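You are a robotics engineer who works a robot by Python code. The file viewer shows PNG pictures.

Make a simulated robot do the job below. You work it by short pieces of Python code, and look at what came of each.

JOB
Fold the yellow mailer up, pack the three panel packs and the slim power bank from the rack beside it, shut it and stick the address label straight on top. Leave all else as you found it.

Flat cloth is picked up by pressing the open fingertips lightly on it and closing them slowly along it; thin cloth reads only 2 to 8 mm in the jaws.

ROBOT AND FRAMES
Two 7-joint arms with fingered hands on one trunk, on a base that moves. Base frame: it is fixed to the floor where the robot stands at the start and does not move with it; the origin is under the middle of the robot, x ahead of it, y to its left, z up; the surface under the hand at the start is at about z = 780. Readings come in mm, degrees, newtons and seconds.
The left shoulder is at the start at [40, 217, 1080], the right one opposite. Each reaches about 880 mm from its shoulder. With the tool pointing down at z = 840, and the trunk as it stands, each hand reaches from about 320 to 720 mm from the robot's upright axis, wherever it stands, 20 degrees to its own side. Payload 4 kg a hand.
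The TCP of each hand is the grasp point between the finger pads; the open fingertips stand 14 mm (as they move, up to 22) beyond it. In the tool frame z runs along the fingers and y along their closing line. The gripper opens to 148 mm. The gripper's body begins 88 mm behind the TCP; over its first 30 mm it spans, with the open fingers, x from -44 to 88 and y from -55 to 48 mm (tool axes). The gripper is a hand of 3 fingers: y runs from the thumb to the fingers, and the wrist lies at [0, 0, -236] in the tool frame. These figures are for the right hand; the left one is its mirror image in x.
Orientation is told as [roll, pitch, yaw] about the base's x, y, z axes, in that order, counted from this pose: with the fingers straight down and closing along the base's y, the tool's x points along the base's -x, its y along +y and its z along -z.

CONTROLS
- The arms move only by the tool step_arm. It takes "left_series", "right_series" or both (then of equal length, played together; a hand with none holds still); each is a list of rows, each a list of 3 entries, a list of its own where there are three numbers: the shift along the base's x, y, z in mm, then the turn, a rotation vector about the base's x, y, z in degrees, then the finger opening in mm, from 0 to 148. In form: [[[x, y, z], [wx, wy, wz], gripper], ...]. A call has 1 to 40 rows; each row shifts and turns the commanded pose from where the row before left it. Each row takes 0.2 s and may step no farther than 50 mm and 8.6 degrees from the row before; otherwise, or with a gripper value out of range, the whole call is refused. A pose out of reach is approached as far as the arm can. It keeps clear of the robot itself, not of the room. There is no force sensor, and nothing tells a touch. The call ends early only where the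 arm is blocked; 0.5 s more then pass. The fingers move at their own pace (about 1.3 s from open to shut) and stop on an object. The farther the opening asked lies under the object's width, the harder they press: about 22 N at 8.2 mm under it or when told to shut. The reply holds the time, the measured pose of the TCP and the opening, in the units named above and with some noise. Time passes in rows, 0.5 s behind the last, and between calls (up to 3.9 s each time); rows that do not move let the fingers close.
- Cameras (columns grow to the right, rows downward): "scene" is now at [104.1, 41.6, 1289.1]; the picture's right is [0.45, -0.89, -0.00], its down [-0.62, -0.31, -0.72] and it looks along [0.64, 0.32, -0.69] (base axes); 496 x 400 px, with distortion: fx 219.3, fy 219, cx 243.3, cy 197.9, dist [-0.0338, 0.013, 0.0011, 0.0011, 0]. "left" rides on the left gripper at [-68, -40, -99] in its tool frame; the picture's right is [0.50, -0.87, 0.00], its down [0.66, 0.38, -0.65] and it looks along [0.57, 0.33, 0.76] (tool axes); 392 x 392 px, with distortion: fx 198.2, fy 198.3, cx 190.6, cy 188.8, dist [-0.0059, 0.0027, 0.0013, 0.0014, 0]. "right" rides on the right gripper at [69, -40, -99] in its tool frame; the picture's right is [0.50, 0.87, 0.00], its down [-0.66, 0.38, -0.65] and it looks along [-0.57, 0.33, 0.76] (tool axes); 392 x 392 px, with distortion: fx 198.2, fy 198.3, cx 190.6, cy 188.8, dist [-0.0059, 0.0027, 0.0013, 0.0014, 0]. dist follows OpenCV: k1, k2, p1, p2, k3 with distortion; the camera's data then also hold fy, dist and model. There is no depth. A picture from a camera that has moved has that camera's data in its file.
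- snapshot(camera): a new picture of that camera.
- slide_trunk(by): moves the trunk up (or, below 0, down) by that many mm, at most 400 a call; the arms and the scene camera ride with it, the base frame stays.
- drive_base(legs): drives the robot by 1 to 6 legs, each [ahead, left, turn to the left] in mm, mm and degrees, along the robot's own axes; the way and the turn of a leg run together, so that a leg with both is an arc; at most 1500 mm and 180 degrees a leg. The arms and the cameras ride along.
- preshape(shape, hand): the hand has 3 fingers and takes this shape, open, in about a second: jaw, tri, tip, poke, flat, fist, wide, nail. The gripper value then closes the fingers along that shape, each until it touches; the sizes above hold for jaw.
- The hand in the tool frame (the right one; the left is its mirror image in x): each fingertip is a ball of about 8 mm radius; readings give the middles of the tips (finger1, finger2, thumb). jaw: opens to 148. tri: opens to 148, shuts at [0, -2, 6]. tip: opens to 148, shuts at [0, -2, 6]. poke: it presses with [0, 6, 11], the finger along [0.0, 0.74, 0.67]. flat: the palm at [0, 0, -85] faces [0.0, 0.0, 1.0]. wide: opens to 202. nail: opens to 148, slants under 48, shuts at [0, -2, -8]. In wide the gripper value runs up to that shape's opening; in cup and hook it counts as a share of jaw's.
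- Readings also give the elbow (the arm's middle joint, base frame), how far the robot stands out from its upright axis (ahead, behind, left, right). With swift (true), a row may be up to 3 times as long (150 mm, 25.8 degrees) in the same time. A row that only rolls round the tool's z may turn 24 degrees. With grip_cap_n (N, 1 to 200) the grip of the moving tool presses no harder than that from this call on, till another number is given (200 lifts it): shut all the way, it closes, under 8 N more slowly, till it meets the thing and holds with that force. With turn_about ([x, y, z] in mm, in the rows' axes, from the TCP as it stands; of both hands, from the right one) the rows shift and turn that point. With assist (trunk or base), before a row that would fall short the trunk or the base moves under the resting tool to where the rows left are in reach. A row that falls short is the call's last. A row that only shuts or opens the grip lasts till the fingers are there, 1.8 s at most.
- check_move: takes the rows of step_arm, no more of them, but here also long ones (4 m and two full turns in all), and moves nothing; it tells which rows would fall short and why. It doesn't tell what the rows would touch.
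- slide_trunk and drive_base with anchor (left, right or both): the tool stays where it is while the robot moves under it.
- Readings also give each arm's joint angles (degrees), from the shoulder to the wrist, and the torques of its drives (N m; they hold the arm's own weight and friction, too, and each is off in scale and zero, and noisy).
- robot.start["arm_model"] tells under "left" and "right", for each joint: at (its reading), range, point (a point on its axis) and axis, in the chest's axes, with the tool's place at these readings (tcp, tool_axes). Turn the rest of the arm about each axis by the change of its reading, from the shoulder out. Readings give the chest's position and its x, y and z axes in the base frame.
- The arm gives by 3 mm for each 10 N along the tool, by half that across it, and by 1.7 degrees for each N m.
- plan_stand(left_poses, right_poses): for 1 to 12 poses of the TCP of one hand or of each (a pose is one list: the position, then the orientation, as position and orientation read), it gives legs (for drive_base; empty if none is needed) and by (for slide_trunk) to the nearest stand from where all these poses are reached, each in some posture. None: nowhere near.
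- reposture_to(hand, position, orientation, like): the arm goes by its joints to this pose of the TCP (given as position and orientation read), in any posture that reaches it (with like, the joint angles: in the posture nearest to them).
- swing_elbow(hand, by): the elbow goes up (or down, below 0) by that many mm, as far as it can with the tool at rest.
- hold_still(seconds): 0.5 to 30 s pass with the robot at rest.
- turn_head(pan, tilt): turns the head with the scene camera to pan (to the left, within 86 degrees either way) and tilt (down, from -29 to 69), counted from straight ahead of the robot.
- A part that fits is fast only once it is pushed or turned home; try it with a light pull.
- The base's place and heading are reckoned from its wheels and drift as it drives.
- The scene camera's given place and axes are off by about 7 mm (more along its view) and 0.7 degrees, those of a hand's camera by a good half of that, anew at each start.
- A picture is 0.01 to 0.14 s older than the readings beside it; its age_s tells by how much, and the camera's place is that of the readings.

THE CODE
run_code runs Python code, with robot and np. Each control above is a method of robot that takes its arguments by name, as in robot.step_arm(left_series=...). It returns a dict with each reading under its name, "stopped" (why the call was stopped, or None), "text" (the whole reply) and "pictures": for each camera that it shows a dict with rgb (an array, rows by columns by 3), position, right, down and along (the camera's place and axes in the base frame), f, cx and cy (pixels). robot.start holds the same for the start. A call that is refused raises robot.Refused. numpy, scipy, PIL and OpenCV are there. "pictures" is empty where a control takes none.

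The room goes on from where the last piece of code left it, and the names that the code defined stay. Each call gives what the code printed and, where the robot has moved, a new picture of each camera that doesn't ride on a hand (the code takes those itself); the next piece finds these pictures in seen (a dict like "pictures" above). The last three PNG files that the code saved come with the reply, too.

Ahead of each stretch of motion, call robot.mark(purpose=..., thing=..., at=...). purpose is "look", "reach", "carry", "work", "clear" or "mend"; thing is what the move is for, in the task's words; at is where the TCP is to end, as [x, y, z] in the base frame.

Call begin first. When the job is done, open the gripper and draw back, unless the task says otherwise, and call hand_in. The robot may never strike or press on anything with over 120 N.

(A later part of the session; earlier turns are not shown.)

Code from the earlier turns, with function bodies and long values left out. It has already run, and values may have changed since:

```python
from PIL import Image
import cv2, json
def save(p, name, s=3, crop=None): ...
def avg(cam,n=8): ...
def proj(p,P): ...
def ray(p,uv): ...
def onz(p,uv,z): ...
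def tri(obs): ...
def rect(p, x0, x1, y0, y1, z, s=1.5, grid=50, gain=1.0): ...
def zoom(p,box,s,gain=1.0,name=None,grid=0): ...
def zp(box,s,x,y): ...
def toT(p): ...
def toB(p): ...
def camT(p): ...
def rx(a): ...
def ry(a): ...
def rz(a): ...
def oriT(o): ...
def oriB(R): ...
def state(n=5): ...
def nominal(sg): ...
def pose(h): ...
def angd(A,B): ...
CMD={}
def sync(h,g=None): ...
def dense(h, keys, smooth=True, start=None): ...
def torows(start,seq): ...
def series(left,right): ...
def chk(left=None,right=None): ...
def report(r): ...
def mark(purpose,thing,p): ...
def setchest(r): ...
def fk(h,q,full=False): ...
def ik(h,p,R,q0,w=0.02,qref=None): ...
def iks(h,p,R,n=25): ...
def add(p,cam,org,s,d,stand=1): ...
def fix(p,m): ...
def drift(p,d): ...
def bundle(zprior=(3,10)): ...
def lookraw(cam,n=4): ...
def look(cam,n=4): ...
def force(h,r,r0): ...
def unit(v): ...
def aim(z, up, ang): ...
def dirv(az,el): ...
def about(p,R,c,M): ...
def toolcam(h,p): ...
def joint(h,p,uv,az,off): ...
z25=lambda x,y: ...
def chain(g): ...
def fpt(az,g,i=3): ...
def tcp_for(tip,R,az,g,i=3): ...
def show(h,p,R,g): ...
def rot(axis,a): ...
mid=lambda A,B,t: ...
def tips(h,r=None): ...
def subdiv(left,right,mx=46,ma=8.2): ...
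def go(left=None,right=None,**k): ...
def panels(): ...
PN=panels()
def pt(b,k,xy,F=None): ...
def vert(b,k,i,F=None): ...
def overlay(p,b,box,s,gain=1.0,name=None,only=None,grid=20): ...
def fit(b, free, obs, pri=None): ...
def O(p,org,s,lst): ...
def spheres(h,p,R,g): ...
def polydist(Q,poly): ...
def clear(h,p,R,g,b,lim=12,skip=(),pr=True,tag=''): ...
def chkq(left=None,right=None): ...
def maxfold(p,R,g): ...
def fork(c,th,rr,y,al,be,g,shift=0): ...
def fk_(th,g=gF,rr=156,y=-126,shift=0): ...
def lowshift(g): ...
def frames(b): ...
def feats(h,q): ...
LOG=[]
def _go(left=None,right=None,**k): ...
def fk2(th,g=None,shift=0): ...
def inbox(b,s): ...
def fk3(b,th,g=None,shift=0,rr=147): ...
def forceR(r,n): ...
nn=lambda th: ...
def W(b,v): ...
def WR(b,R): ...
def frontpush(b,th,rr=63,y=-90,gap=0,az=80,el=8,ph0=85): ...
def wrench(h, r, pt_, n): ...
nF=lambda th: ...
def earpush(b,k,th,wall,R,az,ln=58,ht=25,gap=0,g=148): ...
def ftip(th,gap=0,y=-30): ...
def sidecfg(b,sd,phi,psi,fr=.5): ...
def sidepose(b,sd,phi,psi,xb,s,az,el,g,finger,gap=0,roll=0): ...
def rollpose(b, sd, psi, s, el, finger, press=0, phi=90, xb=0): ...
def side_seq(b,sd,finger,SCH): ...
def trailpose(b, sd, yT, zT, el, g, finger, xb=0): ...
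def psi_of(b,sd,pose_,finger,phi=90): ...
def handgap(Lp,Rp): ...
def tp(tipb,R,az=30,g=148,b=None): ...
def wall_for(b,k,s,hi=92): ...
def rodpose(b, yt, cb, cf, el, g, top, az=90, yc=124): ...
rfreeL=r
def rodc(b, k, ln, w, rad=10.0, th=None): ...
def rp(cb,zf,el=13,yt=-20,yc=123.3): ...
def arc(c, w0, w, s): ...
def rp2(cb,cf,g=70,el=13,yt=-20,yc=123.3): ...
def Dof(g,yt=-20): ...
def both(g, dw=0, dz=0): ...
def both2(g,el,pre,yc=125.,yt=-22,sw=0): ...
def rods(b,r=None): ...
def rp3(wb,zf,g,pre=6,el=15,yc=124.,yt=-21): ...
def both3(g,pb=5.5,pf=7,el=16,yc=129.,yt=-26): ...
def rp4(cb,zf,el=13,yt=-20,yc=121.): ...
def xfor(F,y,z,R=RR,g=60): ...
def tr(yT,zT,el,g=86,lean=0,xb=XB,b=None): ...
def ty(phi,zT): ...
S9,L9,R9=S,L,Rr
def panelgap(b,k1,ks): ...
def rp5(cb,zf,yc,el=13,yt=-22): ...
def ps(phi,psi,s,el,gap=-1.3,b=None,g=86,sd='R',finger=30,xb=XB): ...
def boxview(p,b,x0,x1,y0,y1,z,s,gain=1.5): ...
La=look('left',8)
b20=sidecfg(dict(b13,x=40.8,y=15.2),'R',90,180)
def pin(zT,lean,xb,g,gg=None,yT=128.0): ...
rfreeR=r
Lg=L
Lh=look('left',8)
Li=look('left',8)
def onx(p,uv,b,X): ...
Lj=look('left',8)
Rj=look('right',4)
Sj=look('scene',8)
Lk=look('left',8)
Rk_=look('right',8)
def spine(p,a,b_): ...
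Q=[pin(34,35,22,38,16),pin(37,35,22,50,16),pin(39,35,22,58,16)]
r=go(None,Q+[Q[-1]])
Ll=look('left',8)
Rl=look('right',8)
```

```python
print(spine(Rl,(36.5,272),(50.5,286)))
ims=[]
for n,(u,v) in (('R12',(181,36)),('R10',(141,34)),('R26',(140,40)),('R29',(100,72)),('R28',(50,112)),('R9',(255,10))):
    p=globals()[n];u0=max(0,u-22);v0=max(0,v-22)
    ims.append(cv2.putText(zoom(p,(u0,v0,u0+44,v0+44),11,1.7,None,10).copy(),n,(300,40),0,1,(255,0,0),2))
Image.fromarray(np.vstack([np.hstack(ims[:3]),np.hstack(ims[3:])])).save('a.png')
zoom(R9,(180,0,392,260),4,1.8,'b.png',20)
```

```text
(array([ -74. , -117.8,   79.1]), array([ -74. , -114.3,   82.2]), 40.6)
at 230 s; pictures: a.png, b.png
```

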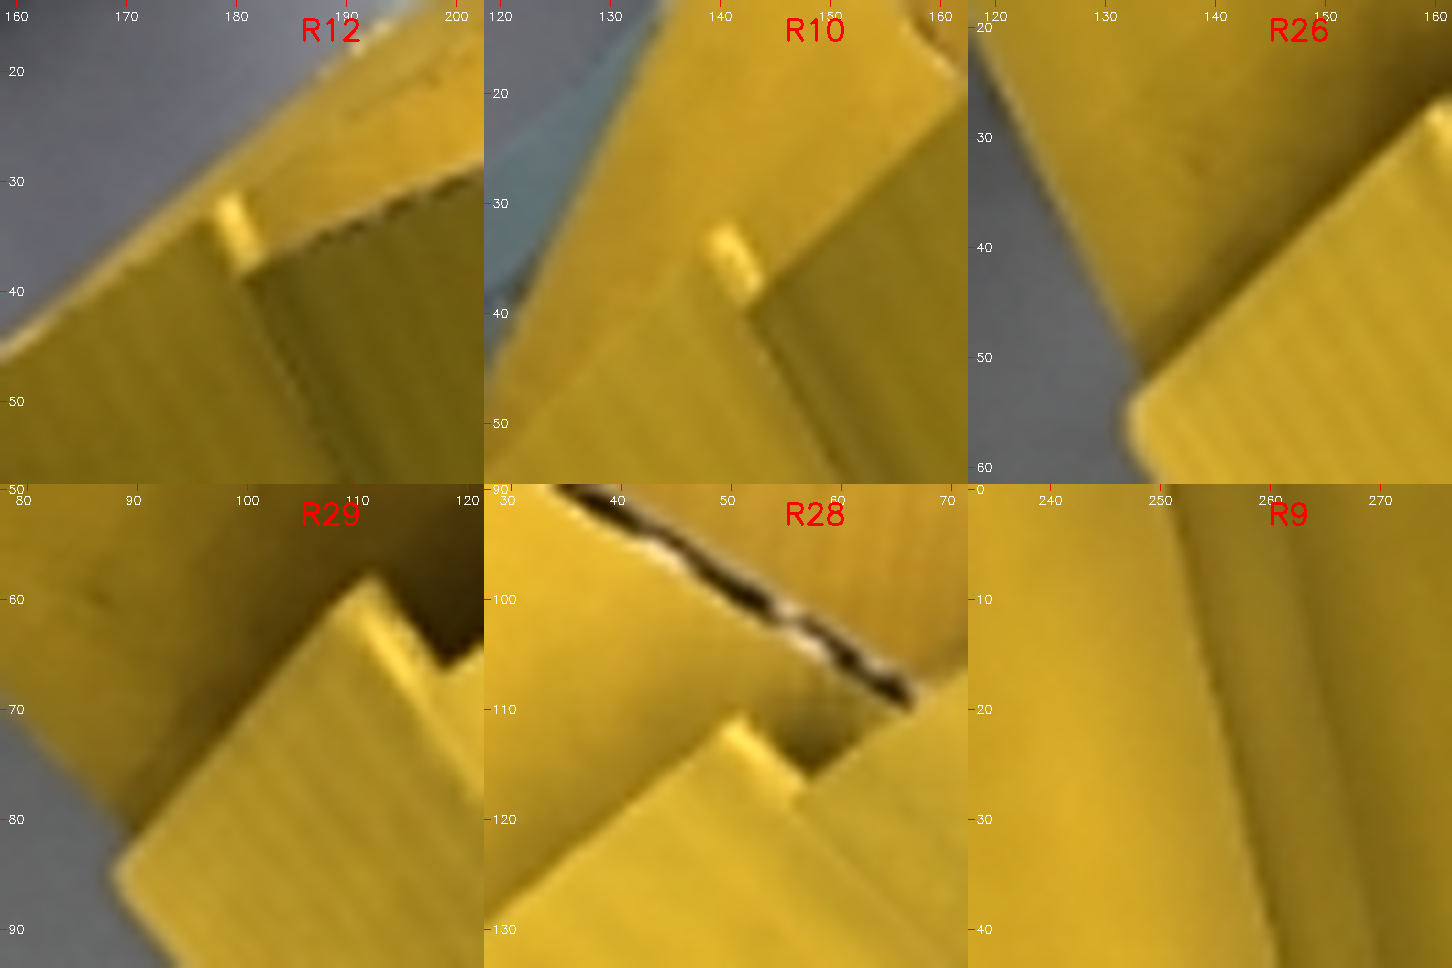

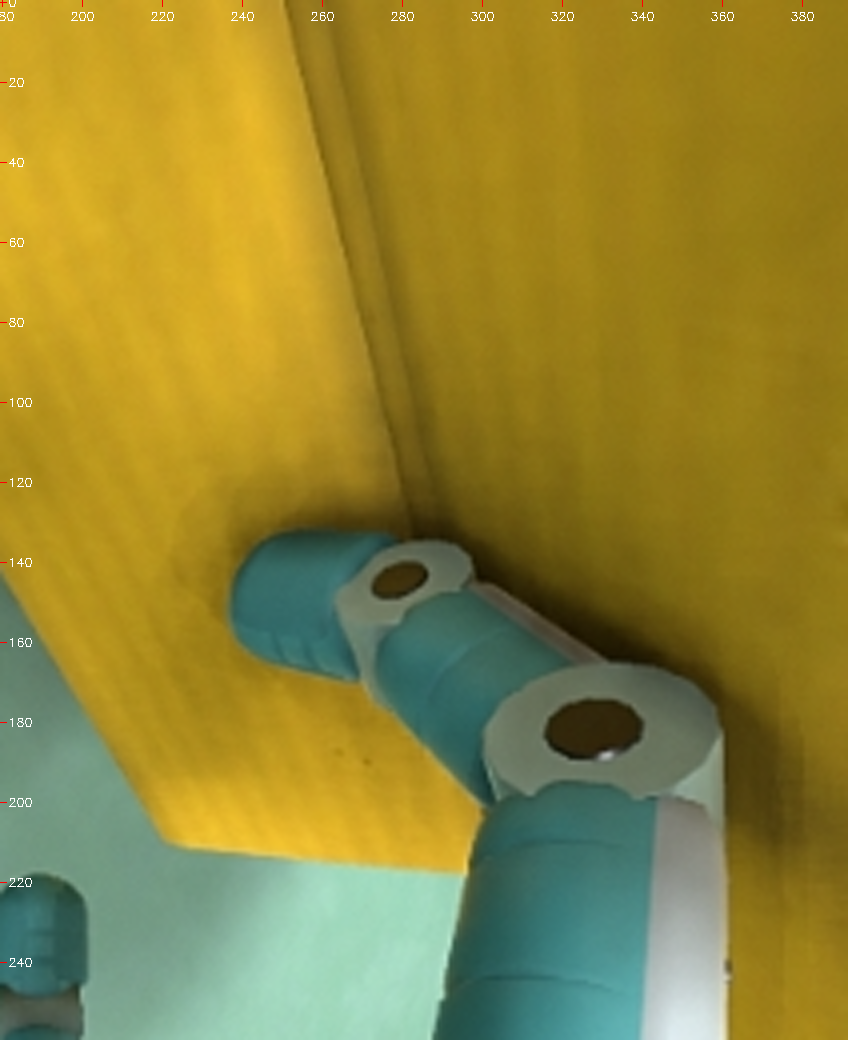

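```python
Q=[pin(37,35,22,48,16),pin(35,35,22,38,16),pin(33,35,22,28,16),pin(31,35,22,18,16),pin(30,35,22,8,16),pin(29,35,22,0,16),pin(29,35,22,0,16)]
cp=W(b20,[0,120,0])
def turn(s,a): return (cp+rz(a)@(s[0]-cp),rz(a)@s[1],s[2])
L0_=CMD['left']
A=[1,2.5,4.2,5.8,7,7]
Rp=Q+[turn(Q[-1],a) for a in A]; Lp=[L0_]*len(Q)+[turn(L0_,a) for a in A]
print(chkq(Lp,Rp))
mark('mend','right side wall of the mailer',Rp[-1][0])
r=go(Lp,Rp,grip_cap_n=12); rfreeR=r
c0=cp+rz(7)@(np.array([b20['x'],b20['y'],0])-cp)
b21=dict(b20,x=c0[0],y=c0[1],yaw=b20['yaw']+7,F=86.5,B=88,sR=63,iR=117)
Sm=look('scene',4);Lm=look('left',8);Rm=look('right',8)
print(np.round((tips('right')-[b21['x'],b21['y'],0])@rz(b21['yaw']),1))
overlay(Sm,b21,(130,110,380,280),4,1.4,name='s.png',only=['base','F','B','lid','tuck','iL','oL'])
overlay(Rm,b21,(0,0,392,392),2,1.4,'r.png',only=['F','oR','sR'])
overlay(Lm,dict(b21,eFL=80,eBL=88),(0,0,392,250),2.5,name='l.png',only=['eFL','eBL','iR'])
```

```text
every row is in reach
t 233.2 stopped: None
left at [ 43.1 101.2  97.8] err [-0.6  0.1  5.8] rot err [ 1.  -0.5 -0. ] gap 46.0 
   tips [[-26.5, 14.6, 5.8], [25.9, 15.8, 6.5], [-0.4, -30.7, 5.9]] 
   q [63.5, 54.3, -78.3, 99.9, -41.7, 44.9, 23.0] tau [8.73, 4.41, 0.66, -0.19, -1.06, 0.01, 0.09] elbow [-197.6  502.3  201.3]
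right at [  90.  -101.7   34.1] err [-0.5 -1.8  0.2] rot err [ 0. -0.  0.] gap 24.7 
   tips [[12.8, 6.6, 1.7], [-9.0, 1.6, 0.1], [0.3, -12.8, 2.3]] 
   q [66.5, 33.3, -74.2, 119.5, 75.9, -110.0, 76.0] tau [15.11, 1.23, 5.89, 1.21, -0.31, -0.01, -0.06] elbow [-109.9 -387.5  181.7]
[[  18.2 -107.3   32.3]
 [  22.7 -128.7   37.4]
 [   9.9 -127.9   25.8]]
at 233 s; pictures: scene, s.png, r.png, l.png
```

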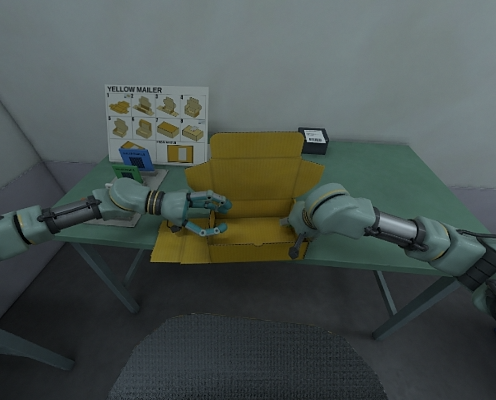

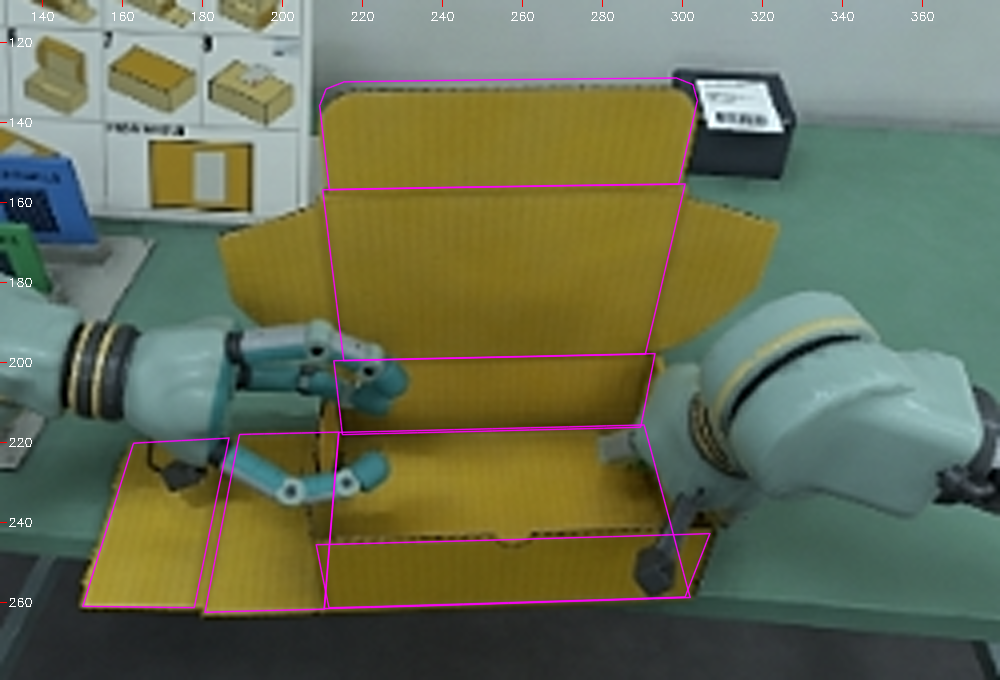

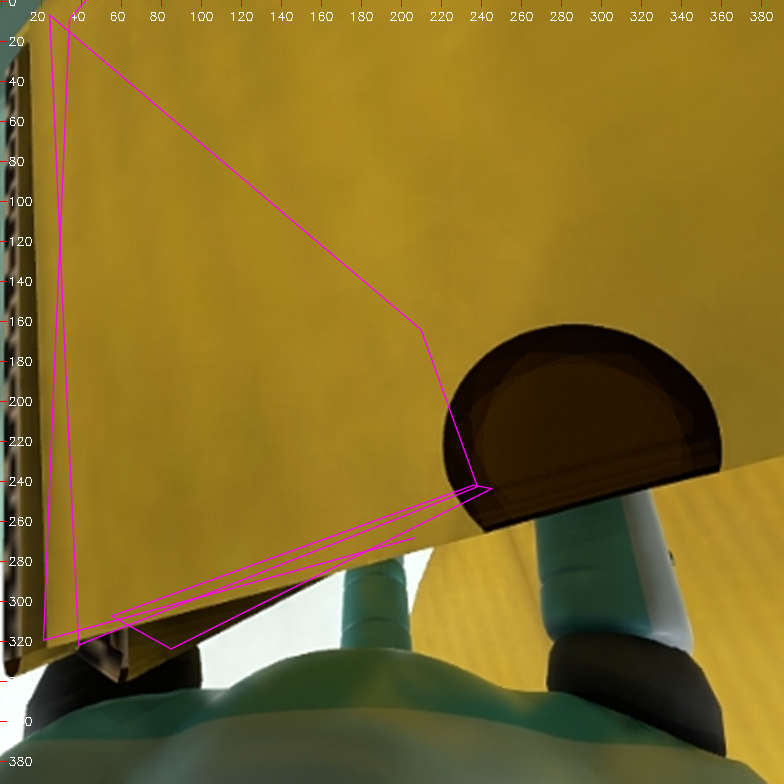

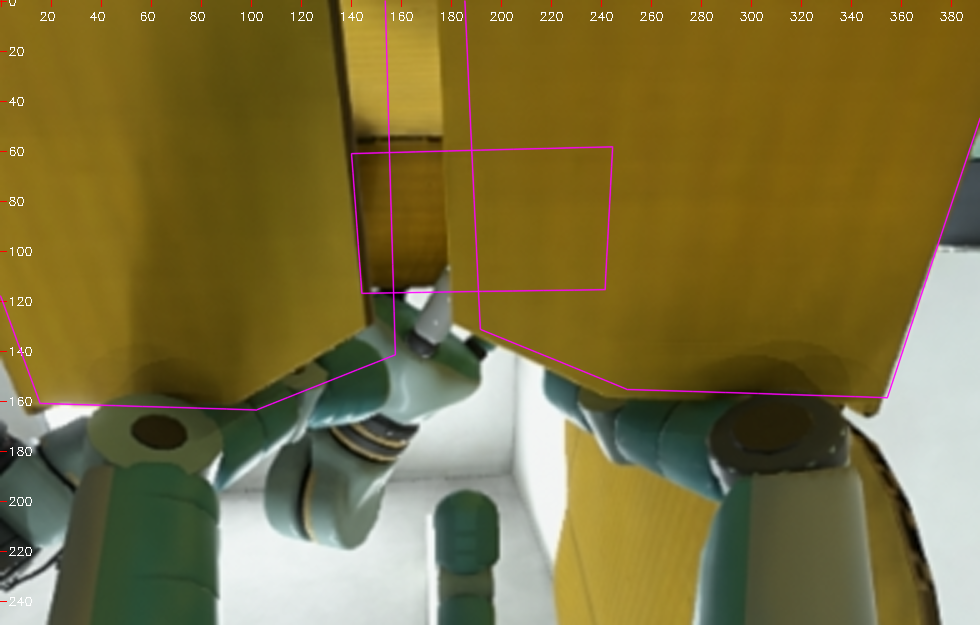

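```python
import inspect
print(b21)
print(pose('left'),pose('right'))
print(CMD)
```

```text
{'x': np.float64(55.40608650399331), 'y': np.float64(16.354586405510517), 'z': 2.5, 'yaw': np.float64(8.0197359268179), 'pitch': 0, 'roll': 0.0, 'F': 86.5, 'eFL': 79, 'eFR': 90, 'B': 88, 'eBL': 90, 'eBR': 90, 'lid': np.float64(6.025100577351685), 'tuck': 0.0, 'wL': 0.0, 'oL': 0.0, 'sL': 0.0, 'iL': 0.0, 'wR': np.float64(-1.5715675371202256), 'oR': 90, 'sR': 63, 'iR': 117, 'hz': -1.25}
(array([ 43.1, 101.2,  97.8]), array([[ 0.5, -0.9,  0.1],
       [-0.2, -0.2, -1. ],
       [ 0.8,  0.5, -0.2]])) (array([  90. , -101.7,   34.1]), array([[-0.5,  0.6,  0.6],
       [ 0.8,  0.6,  0.1],
       [-0.3,  0.5, -0.8]]))
{'left': (array([ 43.7, 101.1,  91.9]), array([[ 0.5, -0.9,  0.1],
       [-0.1, -0.2, -1. ],
       [ 0.8,  0.5, -0.2]]), 46.0), 'right': (array([ 90.5, -99.9,  33.9]), array([[-0.5,  0.6,  0.6],
       [ 0.8,  0.6,  0.1],
       [-0.3,  0.5, -0.8]]), 0.0)}
at 233 s; pictures: none, as the robot has not moved
```

```python
pS=look('scene',6);pL=look('left',6);pR=look('right',6)
zoom(pS,(130,170,400,400),4,1.2,'s.png',grid=20)
zoom(pL,(0,0,392,392),2.6,1.3,'l.png',grid=40)
zoom(pR,(0,0,392,392),2.6,1.3,'r.png',grid=40)
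print(PN)
```

```text
{'base': (None, None, None, [(-76.7, -118.3), (-76.7, 118.3), (76.7, 118.3), (76.7, -118.3)]), 'F': ('base', (-76.7, 0), (0, 1, 0), [(-76.7, -115.5), (-76.7, 115.5), (-151.7, 115.5), (-151.7, -115.5)]), 'eFL': ('F', (0, 115.5), (1, 0, 0), [(-78.7, 115.5), (-78.7, 186), (-81.7, 189), (-133.7, 189), (-145.7, 163), (-149.7, 115.5)]), 'eFR': ('F', (0, -115.5), (-1, 0, 0), [(-78.7, -115.5), (-78.7, -186), (-81.7, -189), (-133.7, -189), (-145.7, -163), (-149.7, -115.5)]), 'B': ('base', (76.7, 0), (0, -1, 0), [(76.7, -115.5), (76.7, 115.5), (151.7, 115.5), (151.7, -115.5)]), 'eBL': ('B', (0, 115.5), (1, 0, 0), [(78.7, 115.5), (78.7, 186), (81.7, 189), (133.7, 189), (145.7, 163), (149.7, 115.5)]), 'eBR': ('B', (0, -115.5), (-1, 0, 0), [(78.7, -115.5), (78.7, -186), (81.7, -189), (133.7, -189), (145.7, -163), (149.7, -115.5)]), 'lid': ('B', (151.7, 0), (0, -1, 0), [(151.7, -108.5), (151.7, 108.5), (299.7, 108.5), (299.7, -108.5)]), 'tuck': ('lid', (299.7, 0), (0, -1, 0), [(299.7, -104.5), (299.7, 104.5), (355.7, 104.5), (365.7, 100), (369.7, 90), (369.7, -90), (365.7, -100), (355.7, -104.5)]), 'wL': ('lid', (0, 108.5), (1, 0, 0), [(152.7, 108.5), (156.7, 125), (166.7, 141), (186.7, 157), (217.7, 174.5), (269.7, 174.5), (294.7, 108.5)]), 'oL': ('base', (0, 118.3), (1, 0, 0), [(-77, 118.3), (77, 118.3), (77, 194.5), (-77, 194.5)]), 'sL': ('oL', (0, 194.5), (1, 0, 0), [(-74, 194.5), (74, 194.5), (74, 202), (-74, 202)]), 'iL': ('sL', (0, 202), (1, 0, 0), [(-73.5, 202), (73.5, 202), (70.5, 274.3), (-70.5, 274.3)]), 'wR': ('lid', (0, -108.5), (-1, 0, 0), [(152.7, -108.5), (156.7, -125), (166.7, -141), (186.7, -157), (217.7, -174.5), (269.7, -174.5), (294.7, -108.5)]), 'oR': ('base', (0, -118.3), (-1, 0, 0), [(-77, -118.3), (77, -118.3), (77, -194.5), (-77, -194.5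)]), 'sR': ('oR', (0, -194.5), (-1, 0, 0), [(-74, -194.5), (74, -194.5), (74, -202), (-74, -202)]), 'iR': ('sR', (0, -202), (-1, 0, 0), [(-73.5, -202), (73.5, -202), (70.5, -274.3), (-70.5, -274.3)])}
at 233 s; pictures: s.png, l.png, r.png
```

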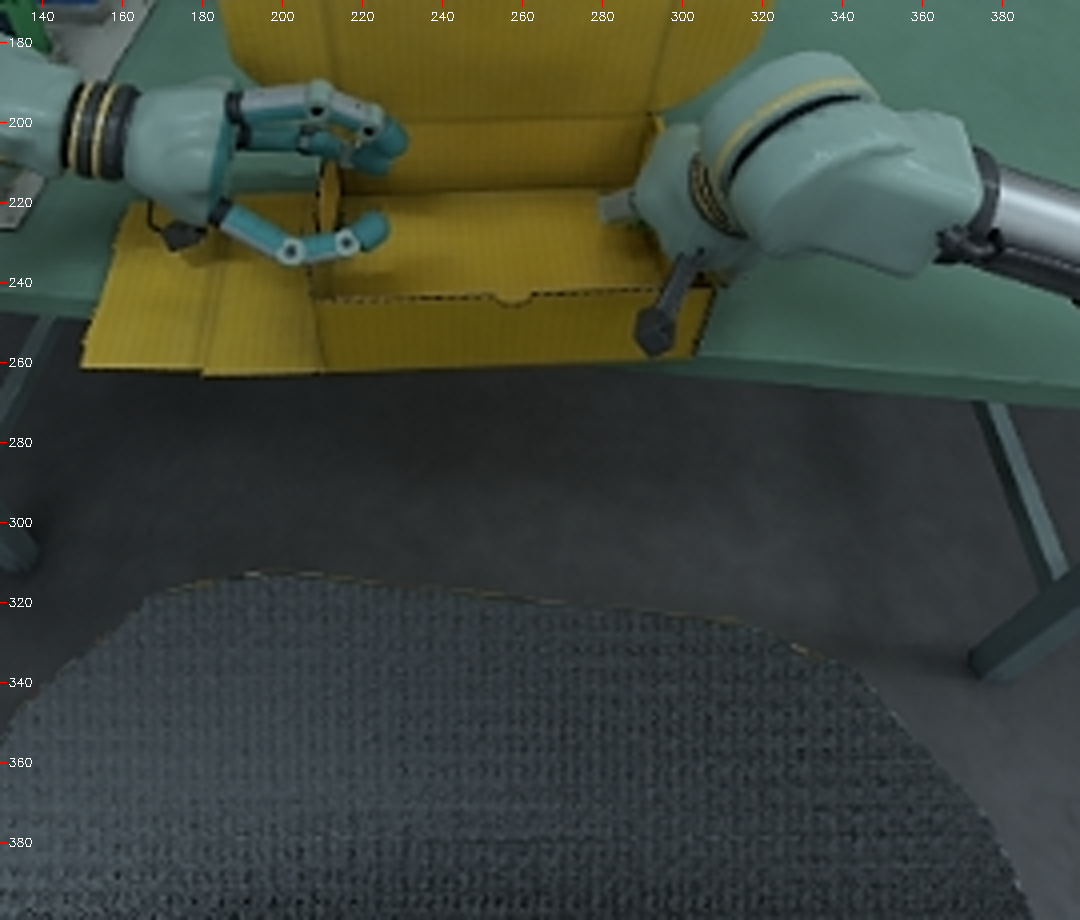

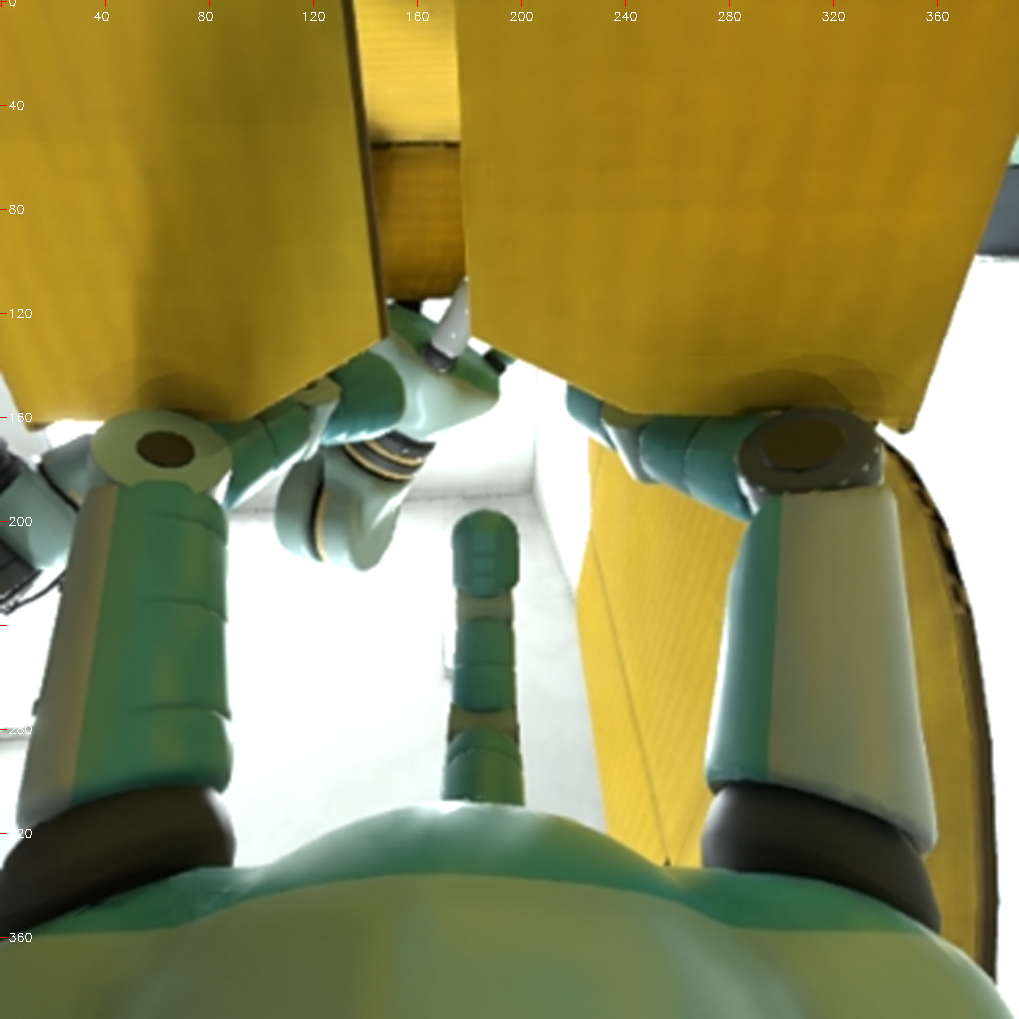

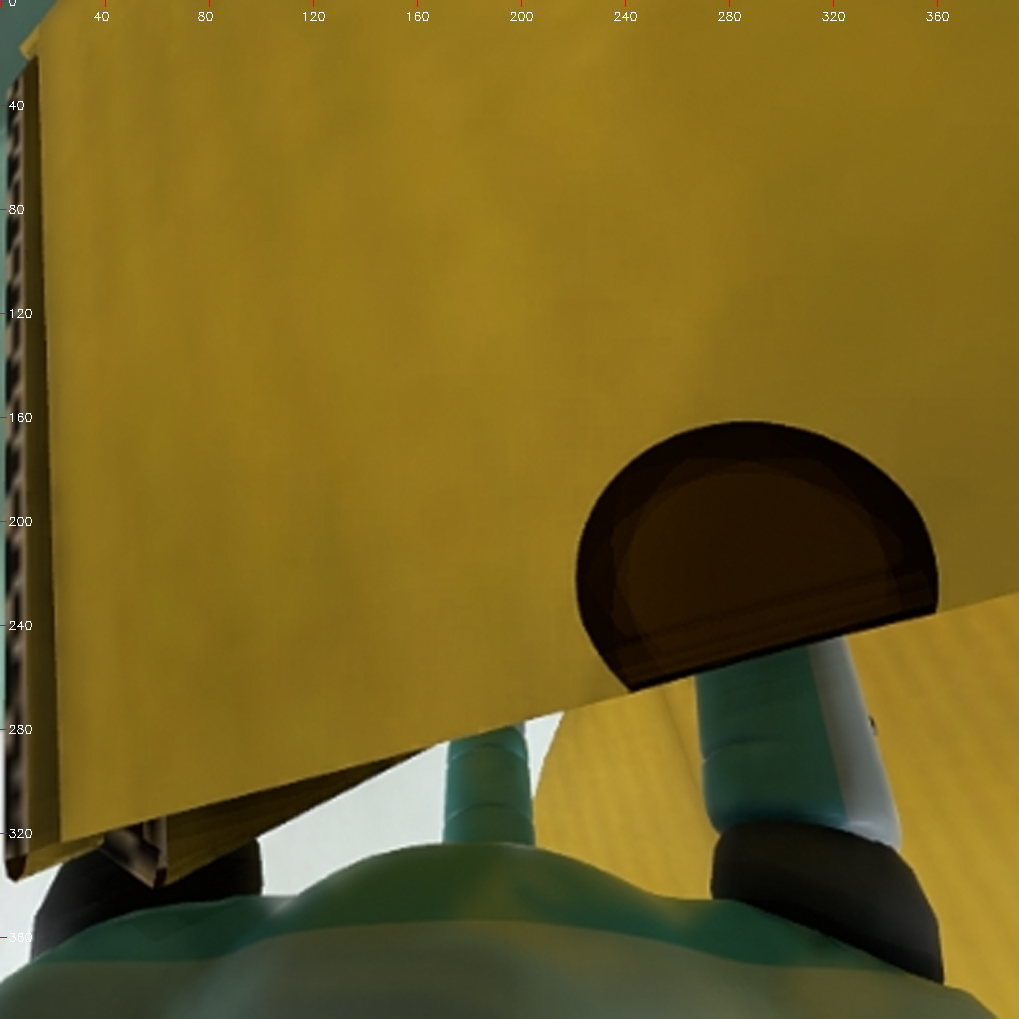

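```python
print(LOG[-1].keys())
for r in LOG[-12:]:
    try:
        p=toT(np.array(r['right_position'])); 
        print(round(r['time'],1),np.round(p,1),r['right_opening'] if 'right_opening' in r else '',np.round(force('right',r,rfreeR),1))
    except Exception as e: print(e)
```

```text
dict_keys(['stopped', 'text', 'time_s', 'left_position', 'left_orientation', 'left_finger_gap', 'left_shape', 'left_fingertips', 'left_joint angles', 'left_joint torques', 'left_elbow', 'right_position', 'right_orientation', 'right_finger_gap', 'right_shape', 'right_fingertips', 'right_joint angles', 'right_joint torques', 'right_elbow', "left joints allow a turn about the tool's z of", "right joints allow a turn about the tool's z of", 'trunk travel left (down, up)', 'robot x, y, heading', 'stands out', 'chest position', 'chest axes', 'head pan, tilt'])
'time'
'time'
'time'
'time'
'time'
'time'
'time'
'time'
'time'
'time'
'time'
'time'
at 233 s; pictures: none, as the robot has not moved
```

```python
for r in LOG[-14:]:
    p=toT(np.array(r['right_position'])); 
    print(round(r['time_s'],1),np.round(p,1),np.round(r['right_orientation'],1),r['right_finger_gap'],np.round(force('right',r,rfreeR),1),np.round(r['right_joint angles']))
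print(LOG[-1]['text'])
for a in [(29,35,22),(21,35,22),(9.5,45.5,25),(0,40,22),(-2,35,22)]:
    s=turn(pin(*a,0,16),7);p,R,g=s
    Fb=frames(b21)['base']; 
    ring=np.array([p+R@[r_*np.cos(t),r_*np.sin(t),-88] for r_ in (30,) for t in np.radians(np.arange(0,360,5))]);q=(ring-Fb[1])@Fb[0]
    m=np.abs(q[:,1]+112)<4
    print(a,np.round(p,1),np.round(q[m]+[0,0,2.5],1).tolist())
```

```text
207.3 [  38.1 -104.4   40.2] [  3.5  -2.2 -76.3] 61.8 [ 1.6  2.4 -2.3] [  78.   29.  -78.  106.  119. -121.   85.]
210.2 [  38.3 -104.7   23.7] [  2.7  -1.6 -76.2] 23.4 [ 1.3  0.8 -0.9] [  76.   29.  -78.  104.  118. -120.   83.]
212.1 [  39.9 -105.3   19.7] [  2.7  -1.6 -76.3] 22.3 [2.2 1.7 1.8] [  76.   29.  -78.  104.  117. -120.   83.]
213.8 [  38.7 -104.7   18.8] [  2.7  -1.6 -76.3] 34.1 [ 1.8  1.8 -1. ] [  76.   29.  -78.  104.  117. -120.   83.]
216.1 [  63.7 -105.3   36.7] [ 31.3 -16.9 -80.9] 21.1 [-1.9  2.9  3.6] [  69.   32.  -78.  125.   81. -121.   95.]
217.6 [  64.1 -106.2   28.2] [ 31.5 -16.8 -81.1] 20.9 [-0.4  3.3  5.4] [  68.   32.  -78.  125.   79. -120.   94.]
218.7 [  63.5 -105.1   23.9] [ 31.6 -16.8 -80.9] 20.6 [0.6 2.3 5.8] [  67.   32.  -78.  125.   78. -120.   94.]
219.5 [  63.4 -103.9   19.4] [ 31.2 -16.7 -81.1] 20.6 [-0.2  2.4  9.9] [  66.   32.  -78.  124.   78. -119.   93.]
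220.7 [  64.6 -105.4   22.4] [ 34.1 -17.7 -82.1] 17.4 [-0.1  4.7 12. ] [  66.   33.  -79.  126.   74. -120.   94.]
222.8 [  65.3 -104.6   23.6] [ 35.1 -18.1 -82.2] 30.2 [ 1.2  5.9 15.4] [  65.   33.  -79.  126.   73. -120.   94.]
225.1 [  68.6 -106.1   25. ] [ 38.3 -19.7 -84.3] 6.8 [-5.4  1.7 17.1] [  64.   32.  -79.  127.   69. -122.   96.]
228.2 [  64.3 -104.3   35. ] [ 31.5 -16.7 -81.1] 25.2 [ 0.4  3.2 -0.2] [  68.   32.  -78.  125.   81. -121.   94.]
229.7 [  64.6 -105.7   42.5] [ 31.5 -16.6 -81.1] 59.3 [-1.2  1.1  1.8] [  70.   32.  -78.  126.   82. -122.   95.]
233.2 [  92.7 -101.5   32.1] [ 31.2 -16.8 -73.8] 24.7 [-0. -0. -0.] [  66.   33.  -74.  120.   76. -110.   76.]
time_s: 233.2
left_position: [443.6, 415.2, 878.2]
left_orientation: [62.9, 58.1, 145.8]
left_finger_gap: 46.0
left_shape: jaw
left_fingertips: [[-26.5, 14.6, 5.8], [25.9, 15.8, 6.5], [-0.4, -30.7, 5.9]]
left_joint angles: [63.5, 54.3, -78.3, 99.9, -41.7, 44.9, 23.0]
left_joint torques: [8.73, 4.41, 0.66, -0.19, -1.06, 0.01, 0.09]
left_elbow: [328.9, 870.1, 981.3]
right_position: [428.8, 207.6, 812.1]
right_orientation: [31.2, -16.8, -73.8]
right_finger_gap: 24.7
right_shape: jaw
right_fingertips: [[12.8, 6.6, 1.7], [-9.0, 1.6, 0.1], [0.3, -12.8, 2.3]]
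right_joint angles: [66.5, 33.3, -74.2, 119.5, 75.9, -110.0, 76.0]
right_joint torques: [15.11, 1.23, 5.89, 1.21, -0.31, -0.01, -0.06]
right_elbow: [151.1, -6.2, 961.7]
left joints allow a turn about the tool's z of: [210.0, -210.0]
right joints allow a turn about the tool's z of: [100.0, -280.0]
trunk travel left (down, up): [-250.0, 255.0]
robot x, y, heading: [-56.8, 470.2, -16.9]
stands out: [571.0, 276.0, 569.0, 462.0]
chest position: [-55.6, 468.0, 1079.3]
chest axes: [[0.9567, -0.2911, -0.0025], [0.2911, 0.9567, -0.0002], [0.0025, -0.0005, 1.0]]
head pan, tilt: [5.0, 41.9]
(29, 35, 22) [ 90.5 -99.9  33.9] [[-8.8, -109.7, 122.2], [-8.2, -112.2, 122.6], [-7.7, -114.8, 122.9], [-56.1, -114.8, 89.1], [-55.7, -112.2, 89.4], [-55.0, -109.7, 89.8]]
(21, 35, 22) [ 90.5 -99.9  25.9] [[-8.8, -109.7, 114.2], [-8.2, -112.2, 114.6], [-7.7, -114.8, 114.9], [-56.1, -114.8, 81.1], [-55.7, -112.2, 81.4], [-55.0, -109.7, 81.8]]
(9.5, 45.5, 25) [ 92.7 -99.6  13.7] [[-22.3, -109.7, 95.5], [-21.7, -112.2, 96.1], [-21.3, -114.8, 96.5], [-62.8, -114.8, 54.3], [-62.4, -112.2, 54.7], [-61.8, -109.7, 55.3]]
(0, 40, 22) [ 90.1 -99.9   4.6] [[-16.8, -109.7, 90.1], [-16.2, -112.2, 90.6], [-15.8, -114.8, 91.0], [-61.1, -114.8, 53.0], [-60.6, -112.2, 53.4], [-60.0, -109.7, 53.9]]
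(-2, 35, 22) [ 90.5 -99.9   2.9] [[-8.8, -109.7, 91.2], [-8.2, -112.2, 91.6], [-7.7, -114.8, 91.9], [-56.1, -114.8, 58.1], [-55.7, -112.2, 58.4], [-55.0, -109.7, 58.8]]
at 233 s; pictures: none, as the robot has not moved
```

```python
P=lambda z,l,g=0,xb=22: turn(pin(z,l,xb,g,16),7)
s=dense('right',[(3,*P(17,35.5)),(4,*P(9,39.5))])
print(chkq(None,s) if False else '')
for q in (P(17,35.5),P(17,37)): clear('right',q[0],q[1],16,b21,lim=6)
mark('work','yellow mailer',s[-1][0])
r=go(None,s,grip_cap_n=7)
print(force('right',r,rfreeR))
pL2=look('left',6);pR2=look('right',4)
a=zoom(pL,(130,40,190,130),10,1.2,None,grid=10);b_=zoom(pL2,(130,40,190,130),10,1.2,None,grid=10)
Image.fromarray(np.hstack([a,b_])).save('l.png')
zoom(pR2,(0,0,392,392),2.2,1.3,'r.png',grid=40);
```

```text
right [  90. -100.   22.] {'base': 'f-90_tip 2', 'F': 'body 0', 'eFR': 'body -4', 'eBR': 'f30_tip 1', 'oR': 'body -9', 'sR': 'body -9', 'iR': 'body -8', 'table': 'f-90_tip -0'}
 right [  90. -100.   22.] {'base': 'f-90_tip 2', 'F': 'body -3', 'eFR': 'body -7', 'eBR': 'f30_tip 1', 'oR': 'body -11', 'sR': 'body -11', 'iR': 'body -8', 'table': 'f-90_tip -0'}
t 235.1 stopped: None
left at [ 43.1 101.2  97.6] err [-0.6  0.1  5.6] rot err [ 0.9 -0.5  0. ] gap 46.1 
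   tips [[-25.7, 15.8, 6.3], [25.9, 15.8, 6.5], [-0.4, -30.7, 5.9]] 
   q [63.5, 54.2, -78.3, 99.6, -41.6, 45.2, 23.0] tau [9.06, 4.57, 1.04, 0.32, -1.17, -0.13, 0.08] elbow [-196.4  500.   200.5]
right at [  94.6 -100.4   22.9] err [ 4.4 -0.5  9.2] rot err [-0.1  1.5 -0.6] gap 23.2 
   tips [[12.6, 8.4, 3.7], [-10.2, 4.4, 2.1], [0.0, -13.6, 2.6]] 
   q [63.5, 33.5, -74.4, 120.2, 69.4, -108.4, 75.9] tau [5.83, 0.66, -0.35, 0.4, 1.56, 0.37, -0.1] elbow [-117.5 -388.7  164.9]
[ 0.1  0.2 15.5]
at 235 s; pictures: scene, l.png, r.png
```

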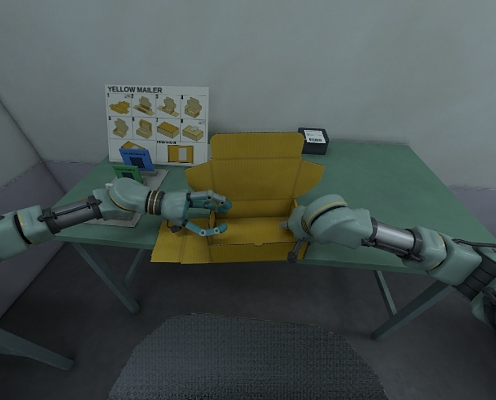

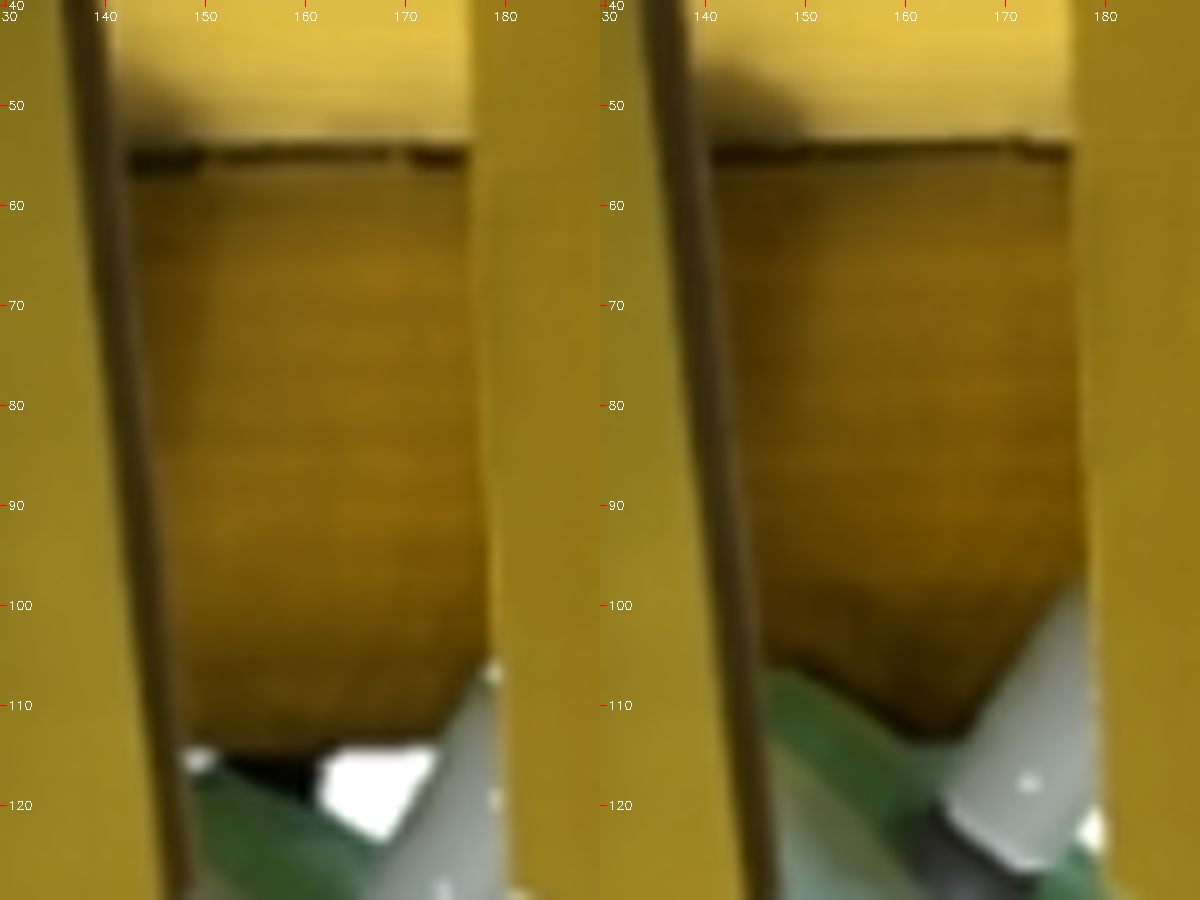

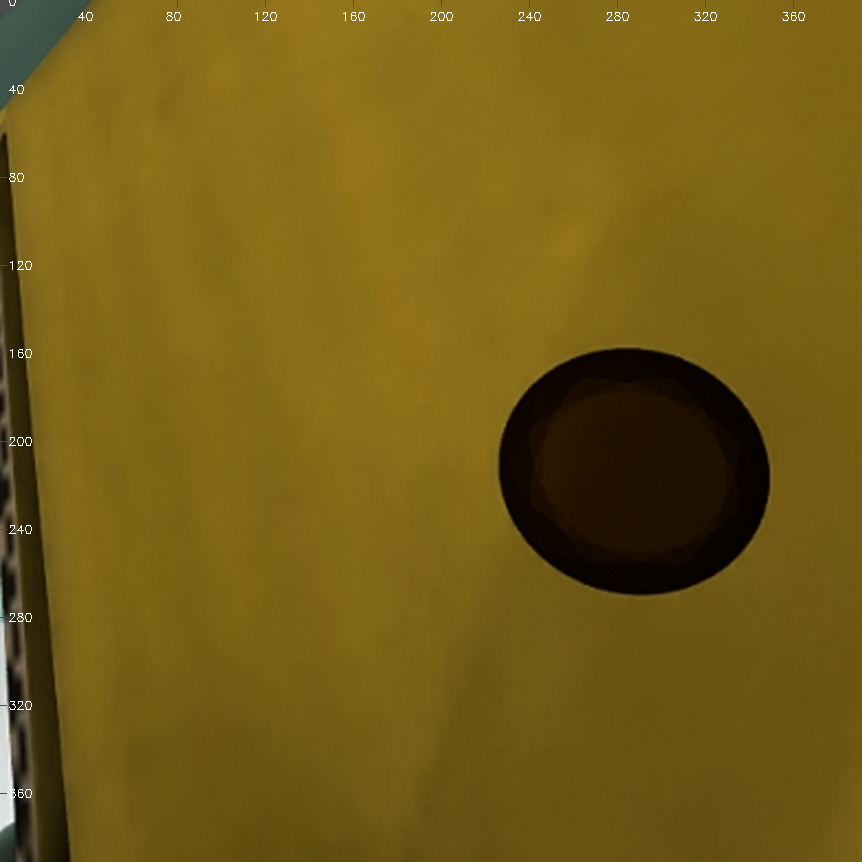

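```python
s=dense('right',[(6,*P(-7,42.5,0,13))])
mark('work','yellow mailer',P(17,38)[0])
r=go(None,s,grip_cap_n=7)
print(force('right',r,rfreeR))
pL3=look('left',8);pR3=look('right',4);pS3=look('scene',4)
a=zoom(pL,(130,40,190,130),8,1.2,None,grid=10);b_=zoom(pL3,(130,40,190,130),8,1.2,None,grid=10)
Image.fromarray(np.hstack([a,b_])).save('l.png')
zoom(pS3,(130,170,400,300),4,1.2,'s.png',grid=20);
```

```text
t 236.9 stopped: None
left at [ 42.4 101.1  99.5] err [-1.3 -0.   7.6] rot err [0.8 0.4 0.2] gap 45.7 
   tips [[-26.7, 18.2, 5.2], [25.9, 15.8, 6.5], [-0.4, -30.7, 5.9]] 
   q [63.6, 54.1, -78.5, 99.7, -41.5, 44.9, 23.8] tau [9.19, 5.02, 1.11, -1.08, -1.57, -0.84, -0.25] elbow [-196.4  500.   200.5]
right at [  91.4 -101.3   22.2] err [10.4 -0.  24.8] rot err [-0.2  2.3 -1.5] gap 22.0 
   tips [[12.6, 8.4, 3.7], [-10.2, 4.4, 2.1], [0.0, -13.6, 2.6]] 
   q [61.9, 33.6, -74.2, 121.1, 66.0, -108.8, 77.2] tau [-2.07, 5.73, -5.63, -1.83, 1.87, -0.35, -0.71] elbow [-120.9 -390.5  157.5]
[-4.9  5.2 28.9]
at 237 s; pictures: scene, l.png, s.png
```

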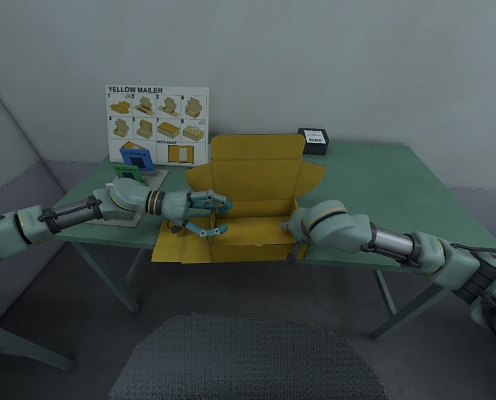

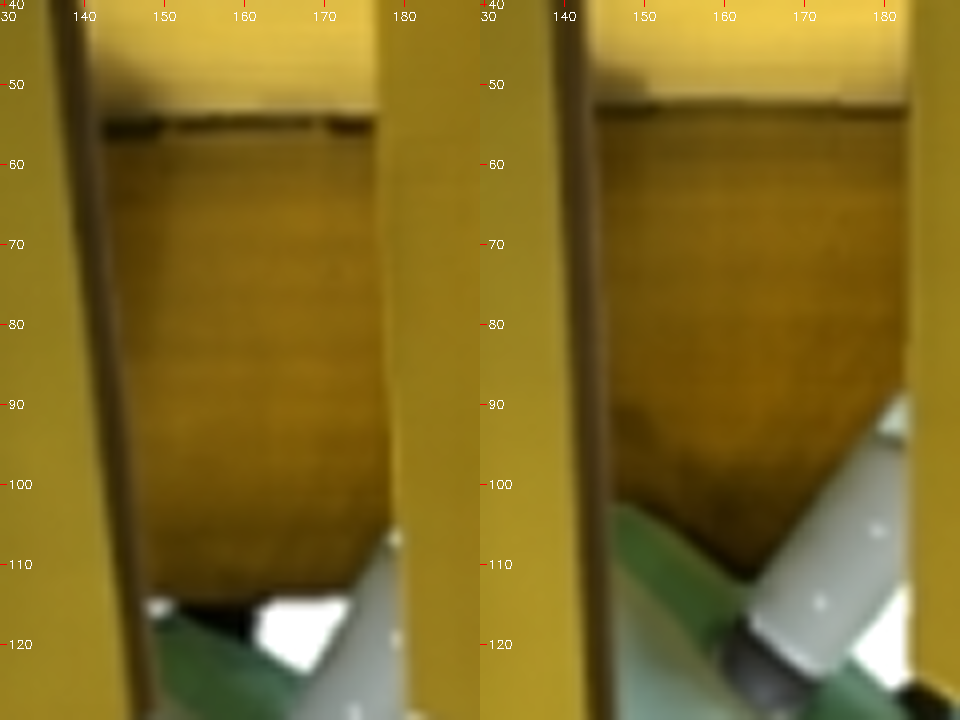

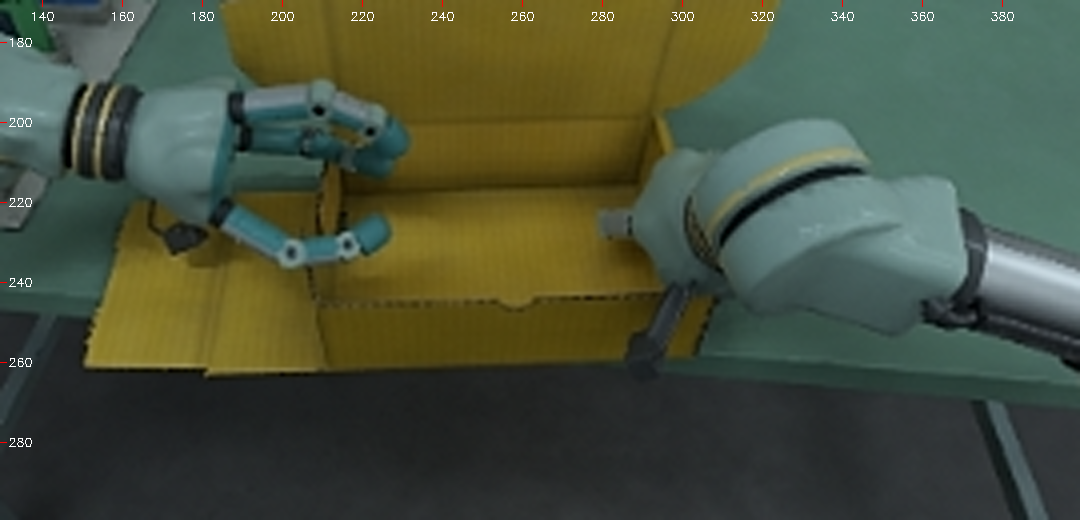

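```python
s=dense('right',[(2,*P(-7,42.5,36,13)),(5,*P(26,36,40,20)),(2,*P(34,35,50,22))])
mark('clear','yellow mailer',s[-1][0])
r=go(None,s)
print(force('right',r,rfreeR))
pL4=look('left',8);pR4=look('right',4);pS4=look('scene',4)
a=zoom(pL3,(130,40,190,130),8,1.2,None,grid=10);b_=zoom(pL4,(130,40,190,130),8,1.2,None,grid=10)
Image.fromarray(np.hstack([a,b_])).save('l.png')
zoom(pR4,(0,0,392,392),2.2,1.3,'r.png',grid=40)
zoom(pS4,(130,170,400,300),4,1.2,'s.png',grid=20);
```

```text
t 240.1 stopped: None
left at [ 44.8 101.6  97.6] err [1.2 0.5 5.7] rot err [ 1.  -0.1 -0. ] gap 45.4 
   tips [[-26.6, 15.1, 6.4], [25.9, 15.8, 6.5], [-0.4, -30.7, 5.9]] 
   q [63.6, 54.3, -78.4, 99.7, -41.6, 45.3, 23.2] tau [8.74, 3.85, 1.77, 0.92, -0.98, 0.01, -0.03] elbow [-197.7  501.1  199.8]
right at [  91.7 -100.3   37.9] err [ 1.2 -0.4 -1. ] rot err [-0.  -0.2 -0.1] gap 58.7 
   tips [[27.8, 16.4, 6.6], [-27.7, 16.2, 5.4], [-0.1, -44.9, 8.2]] 
   q [67.1, 33.0, -73.7, 119.7, 77.1, -111.3, 76.7] tau [12.84, 1.38, 4.37, 1.04, -0.17, -0.12, 0.0] elbow [-111.5 -386.   183. ]
[-1.1  0.6  3.9]
at 240 s; pictures: scene, l.png, r.png, s.png
```

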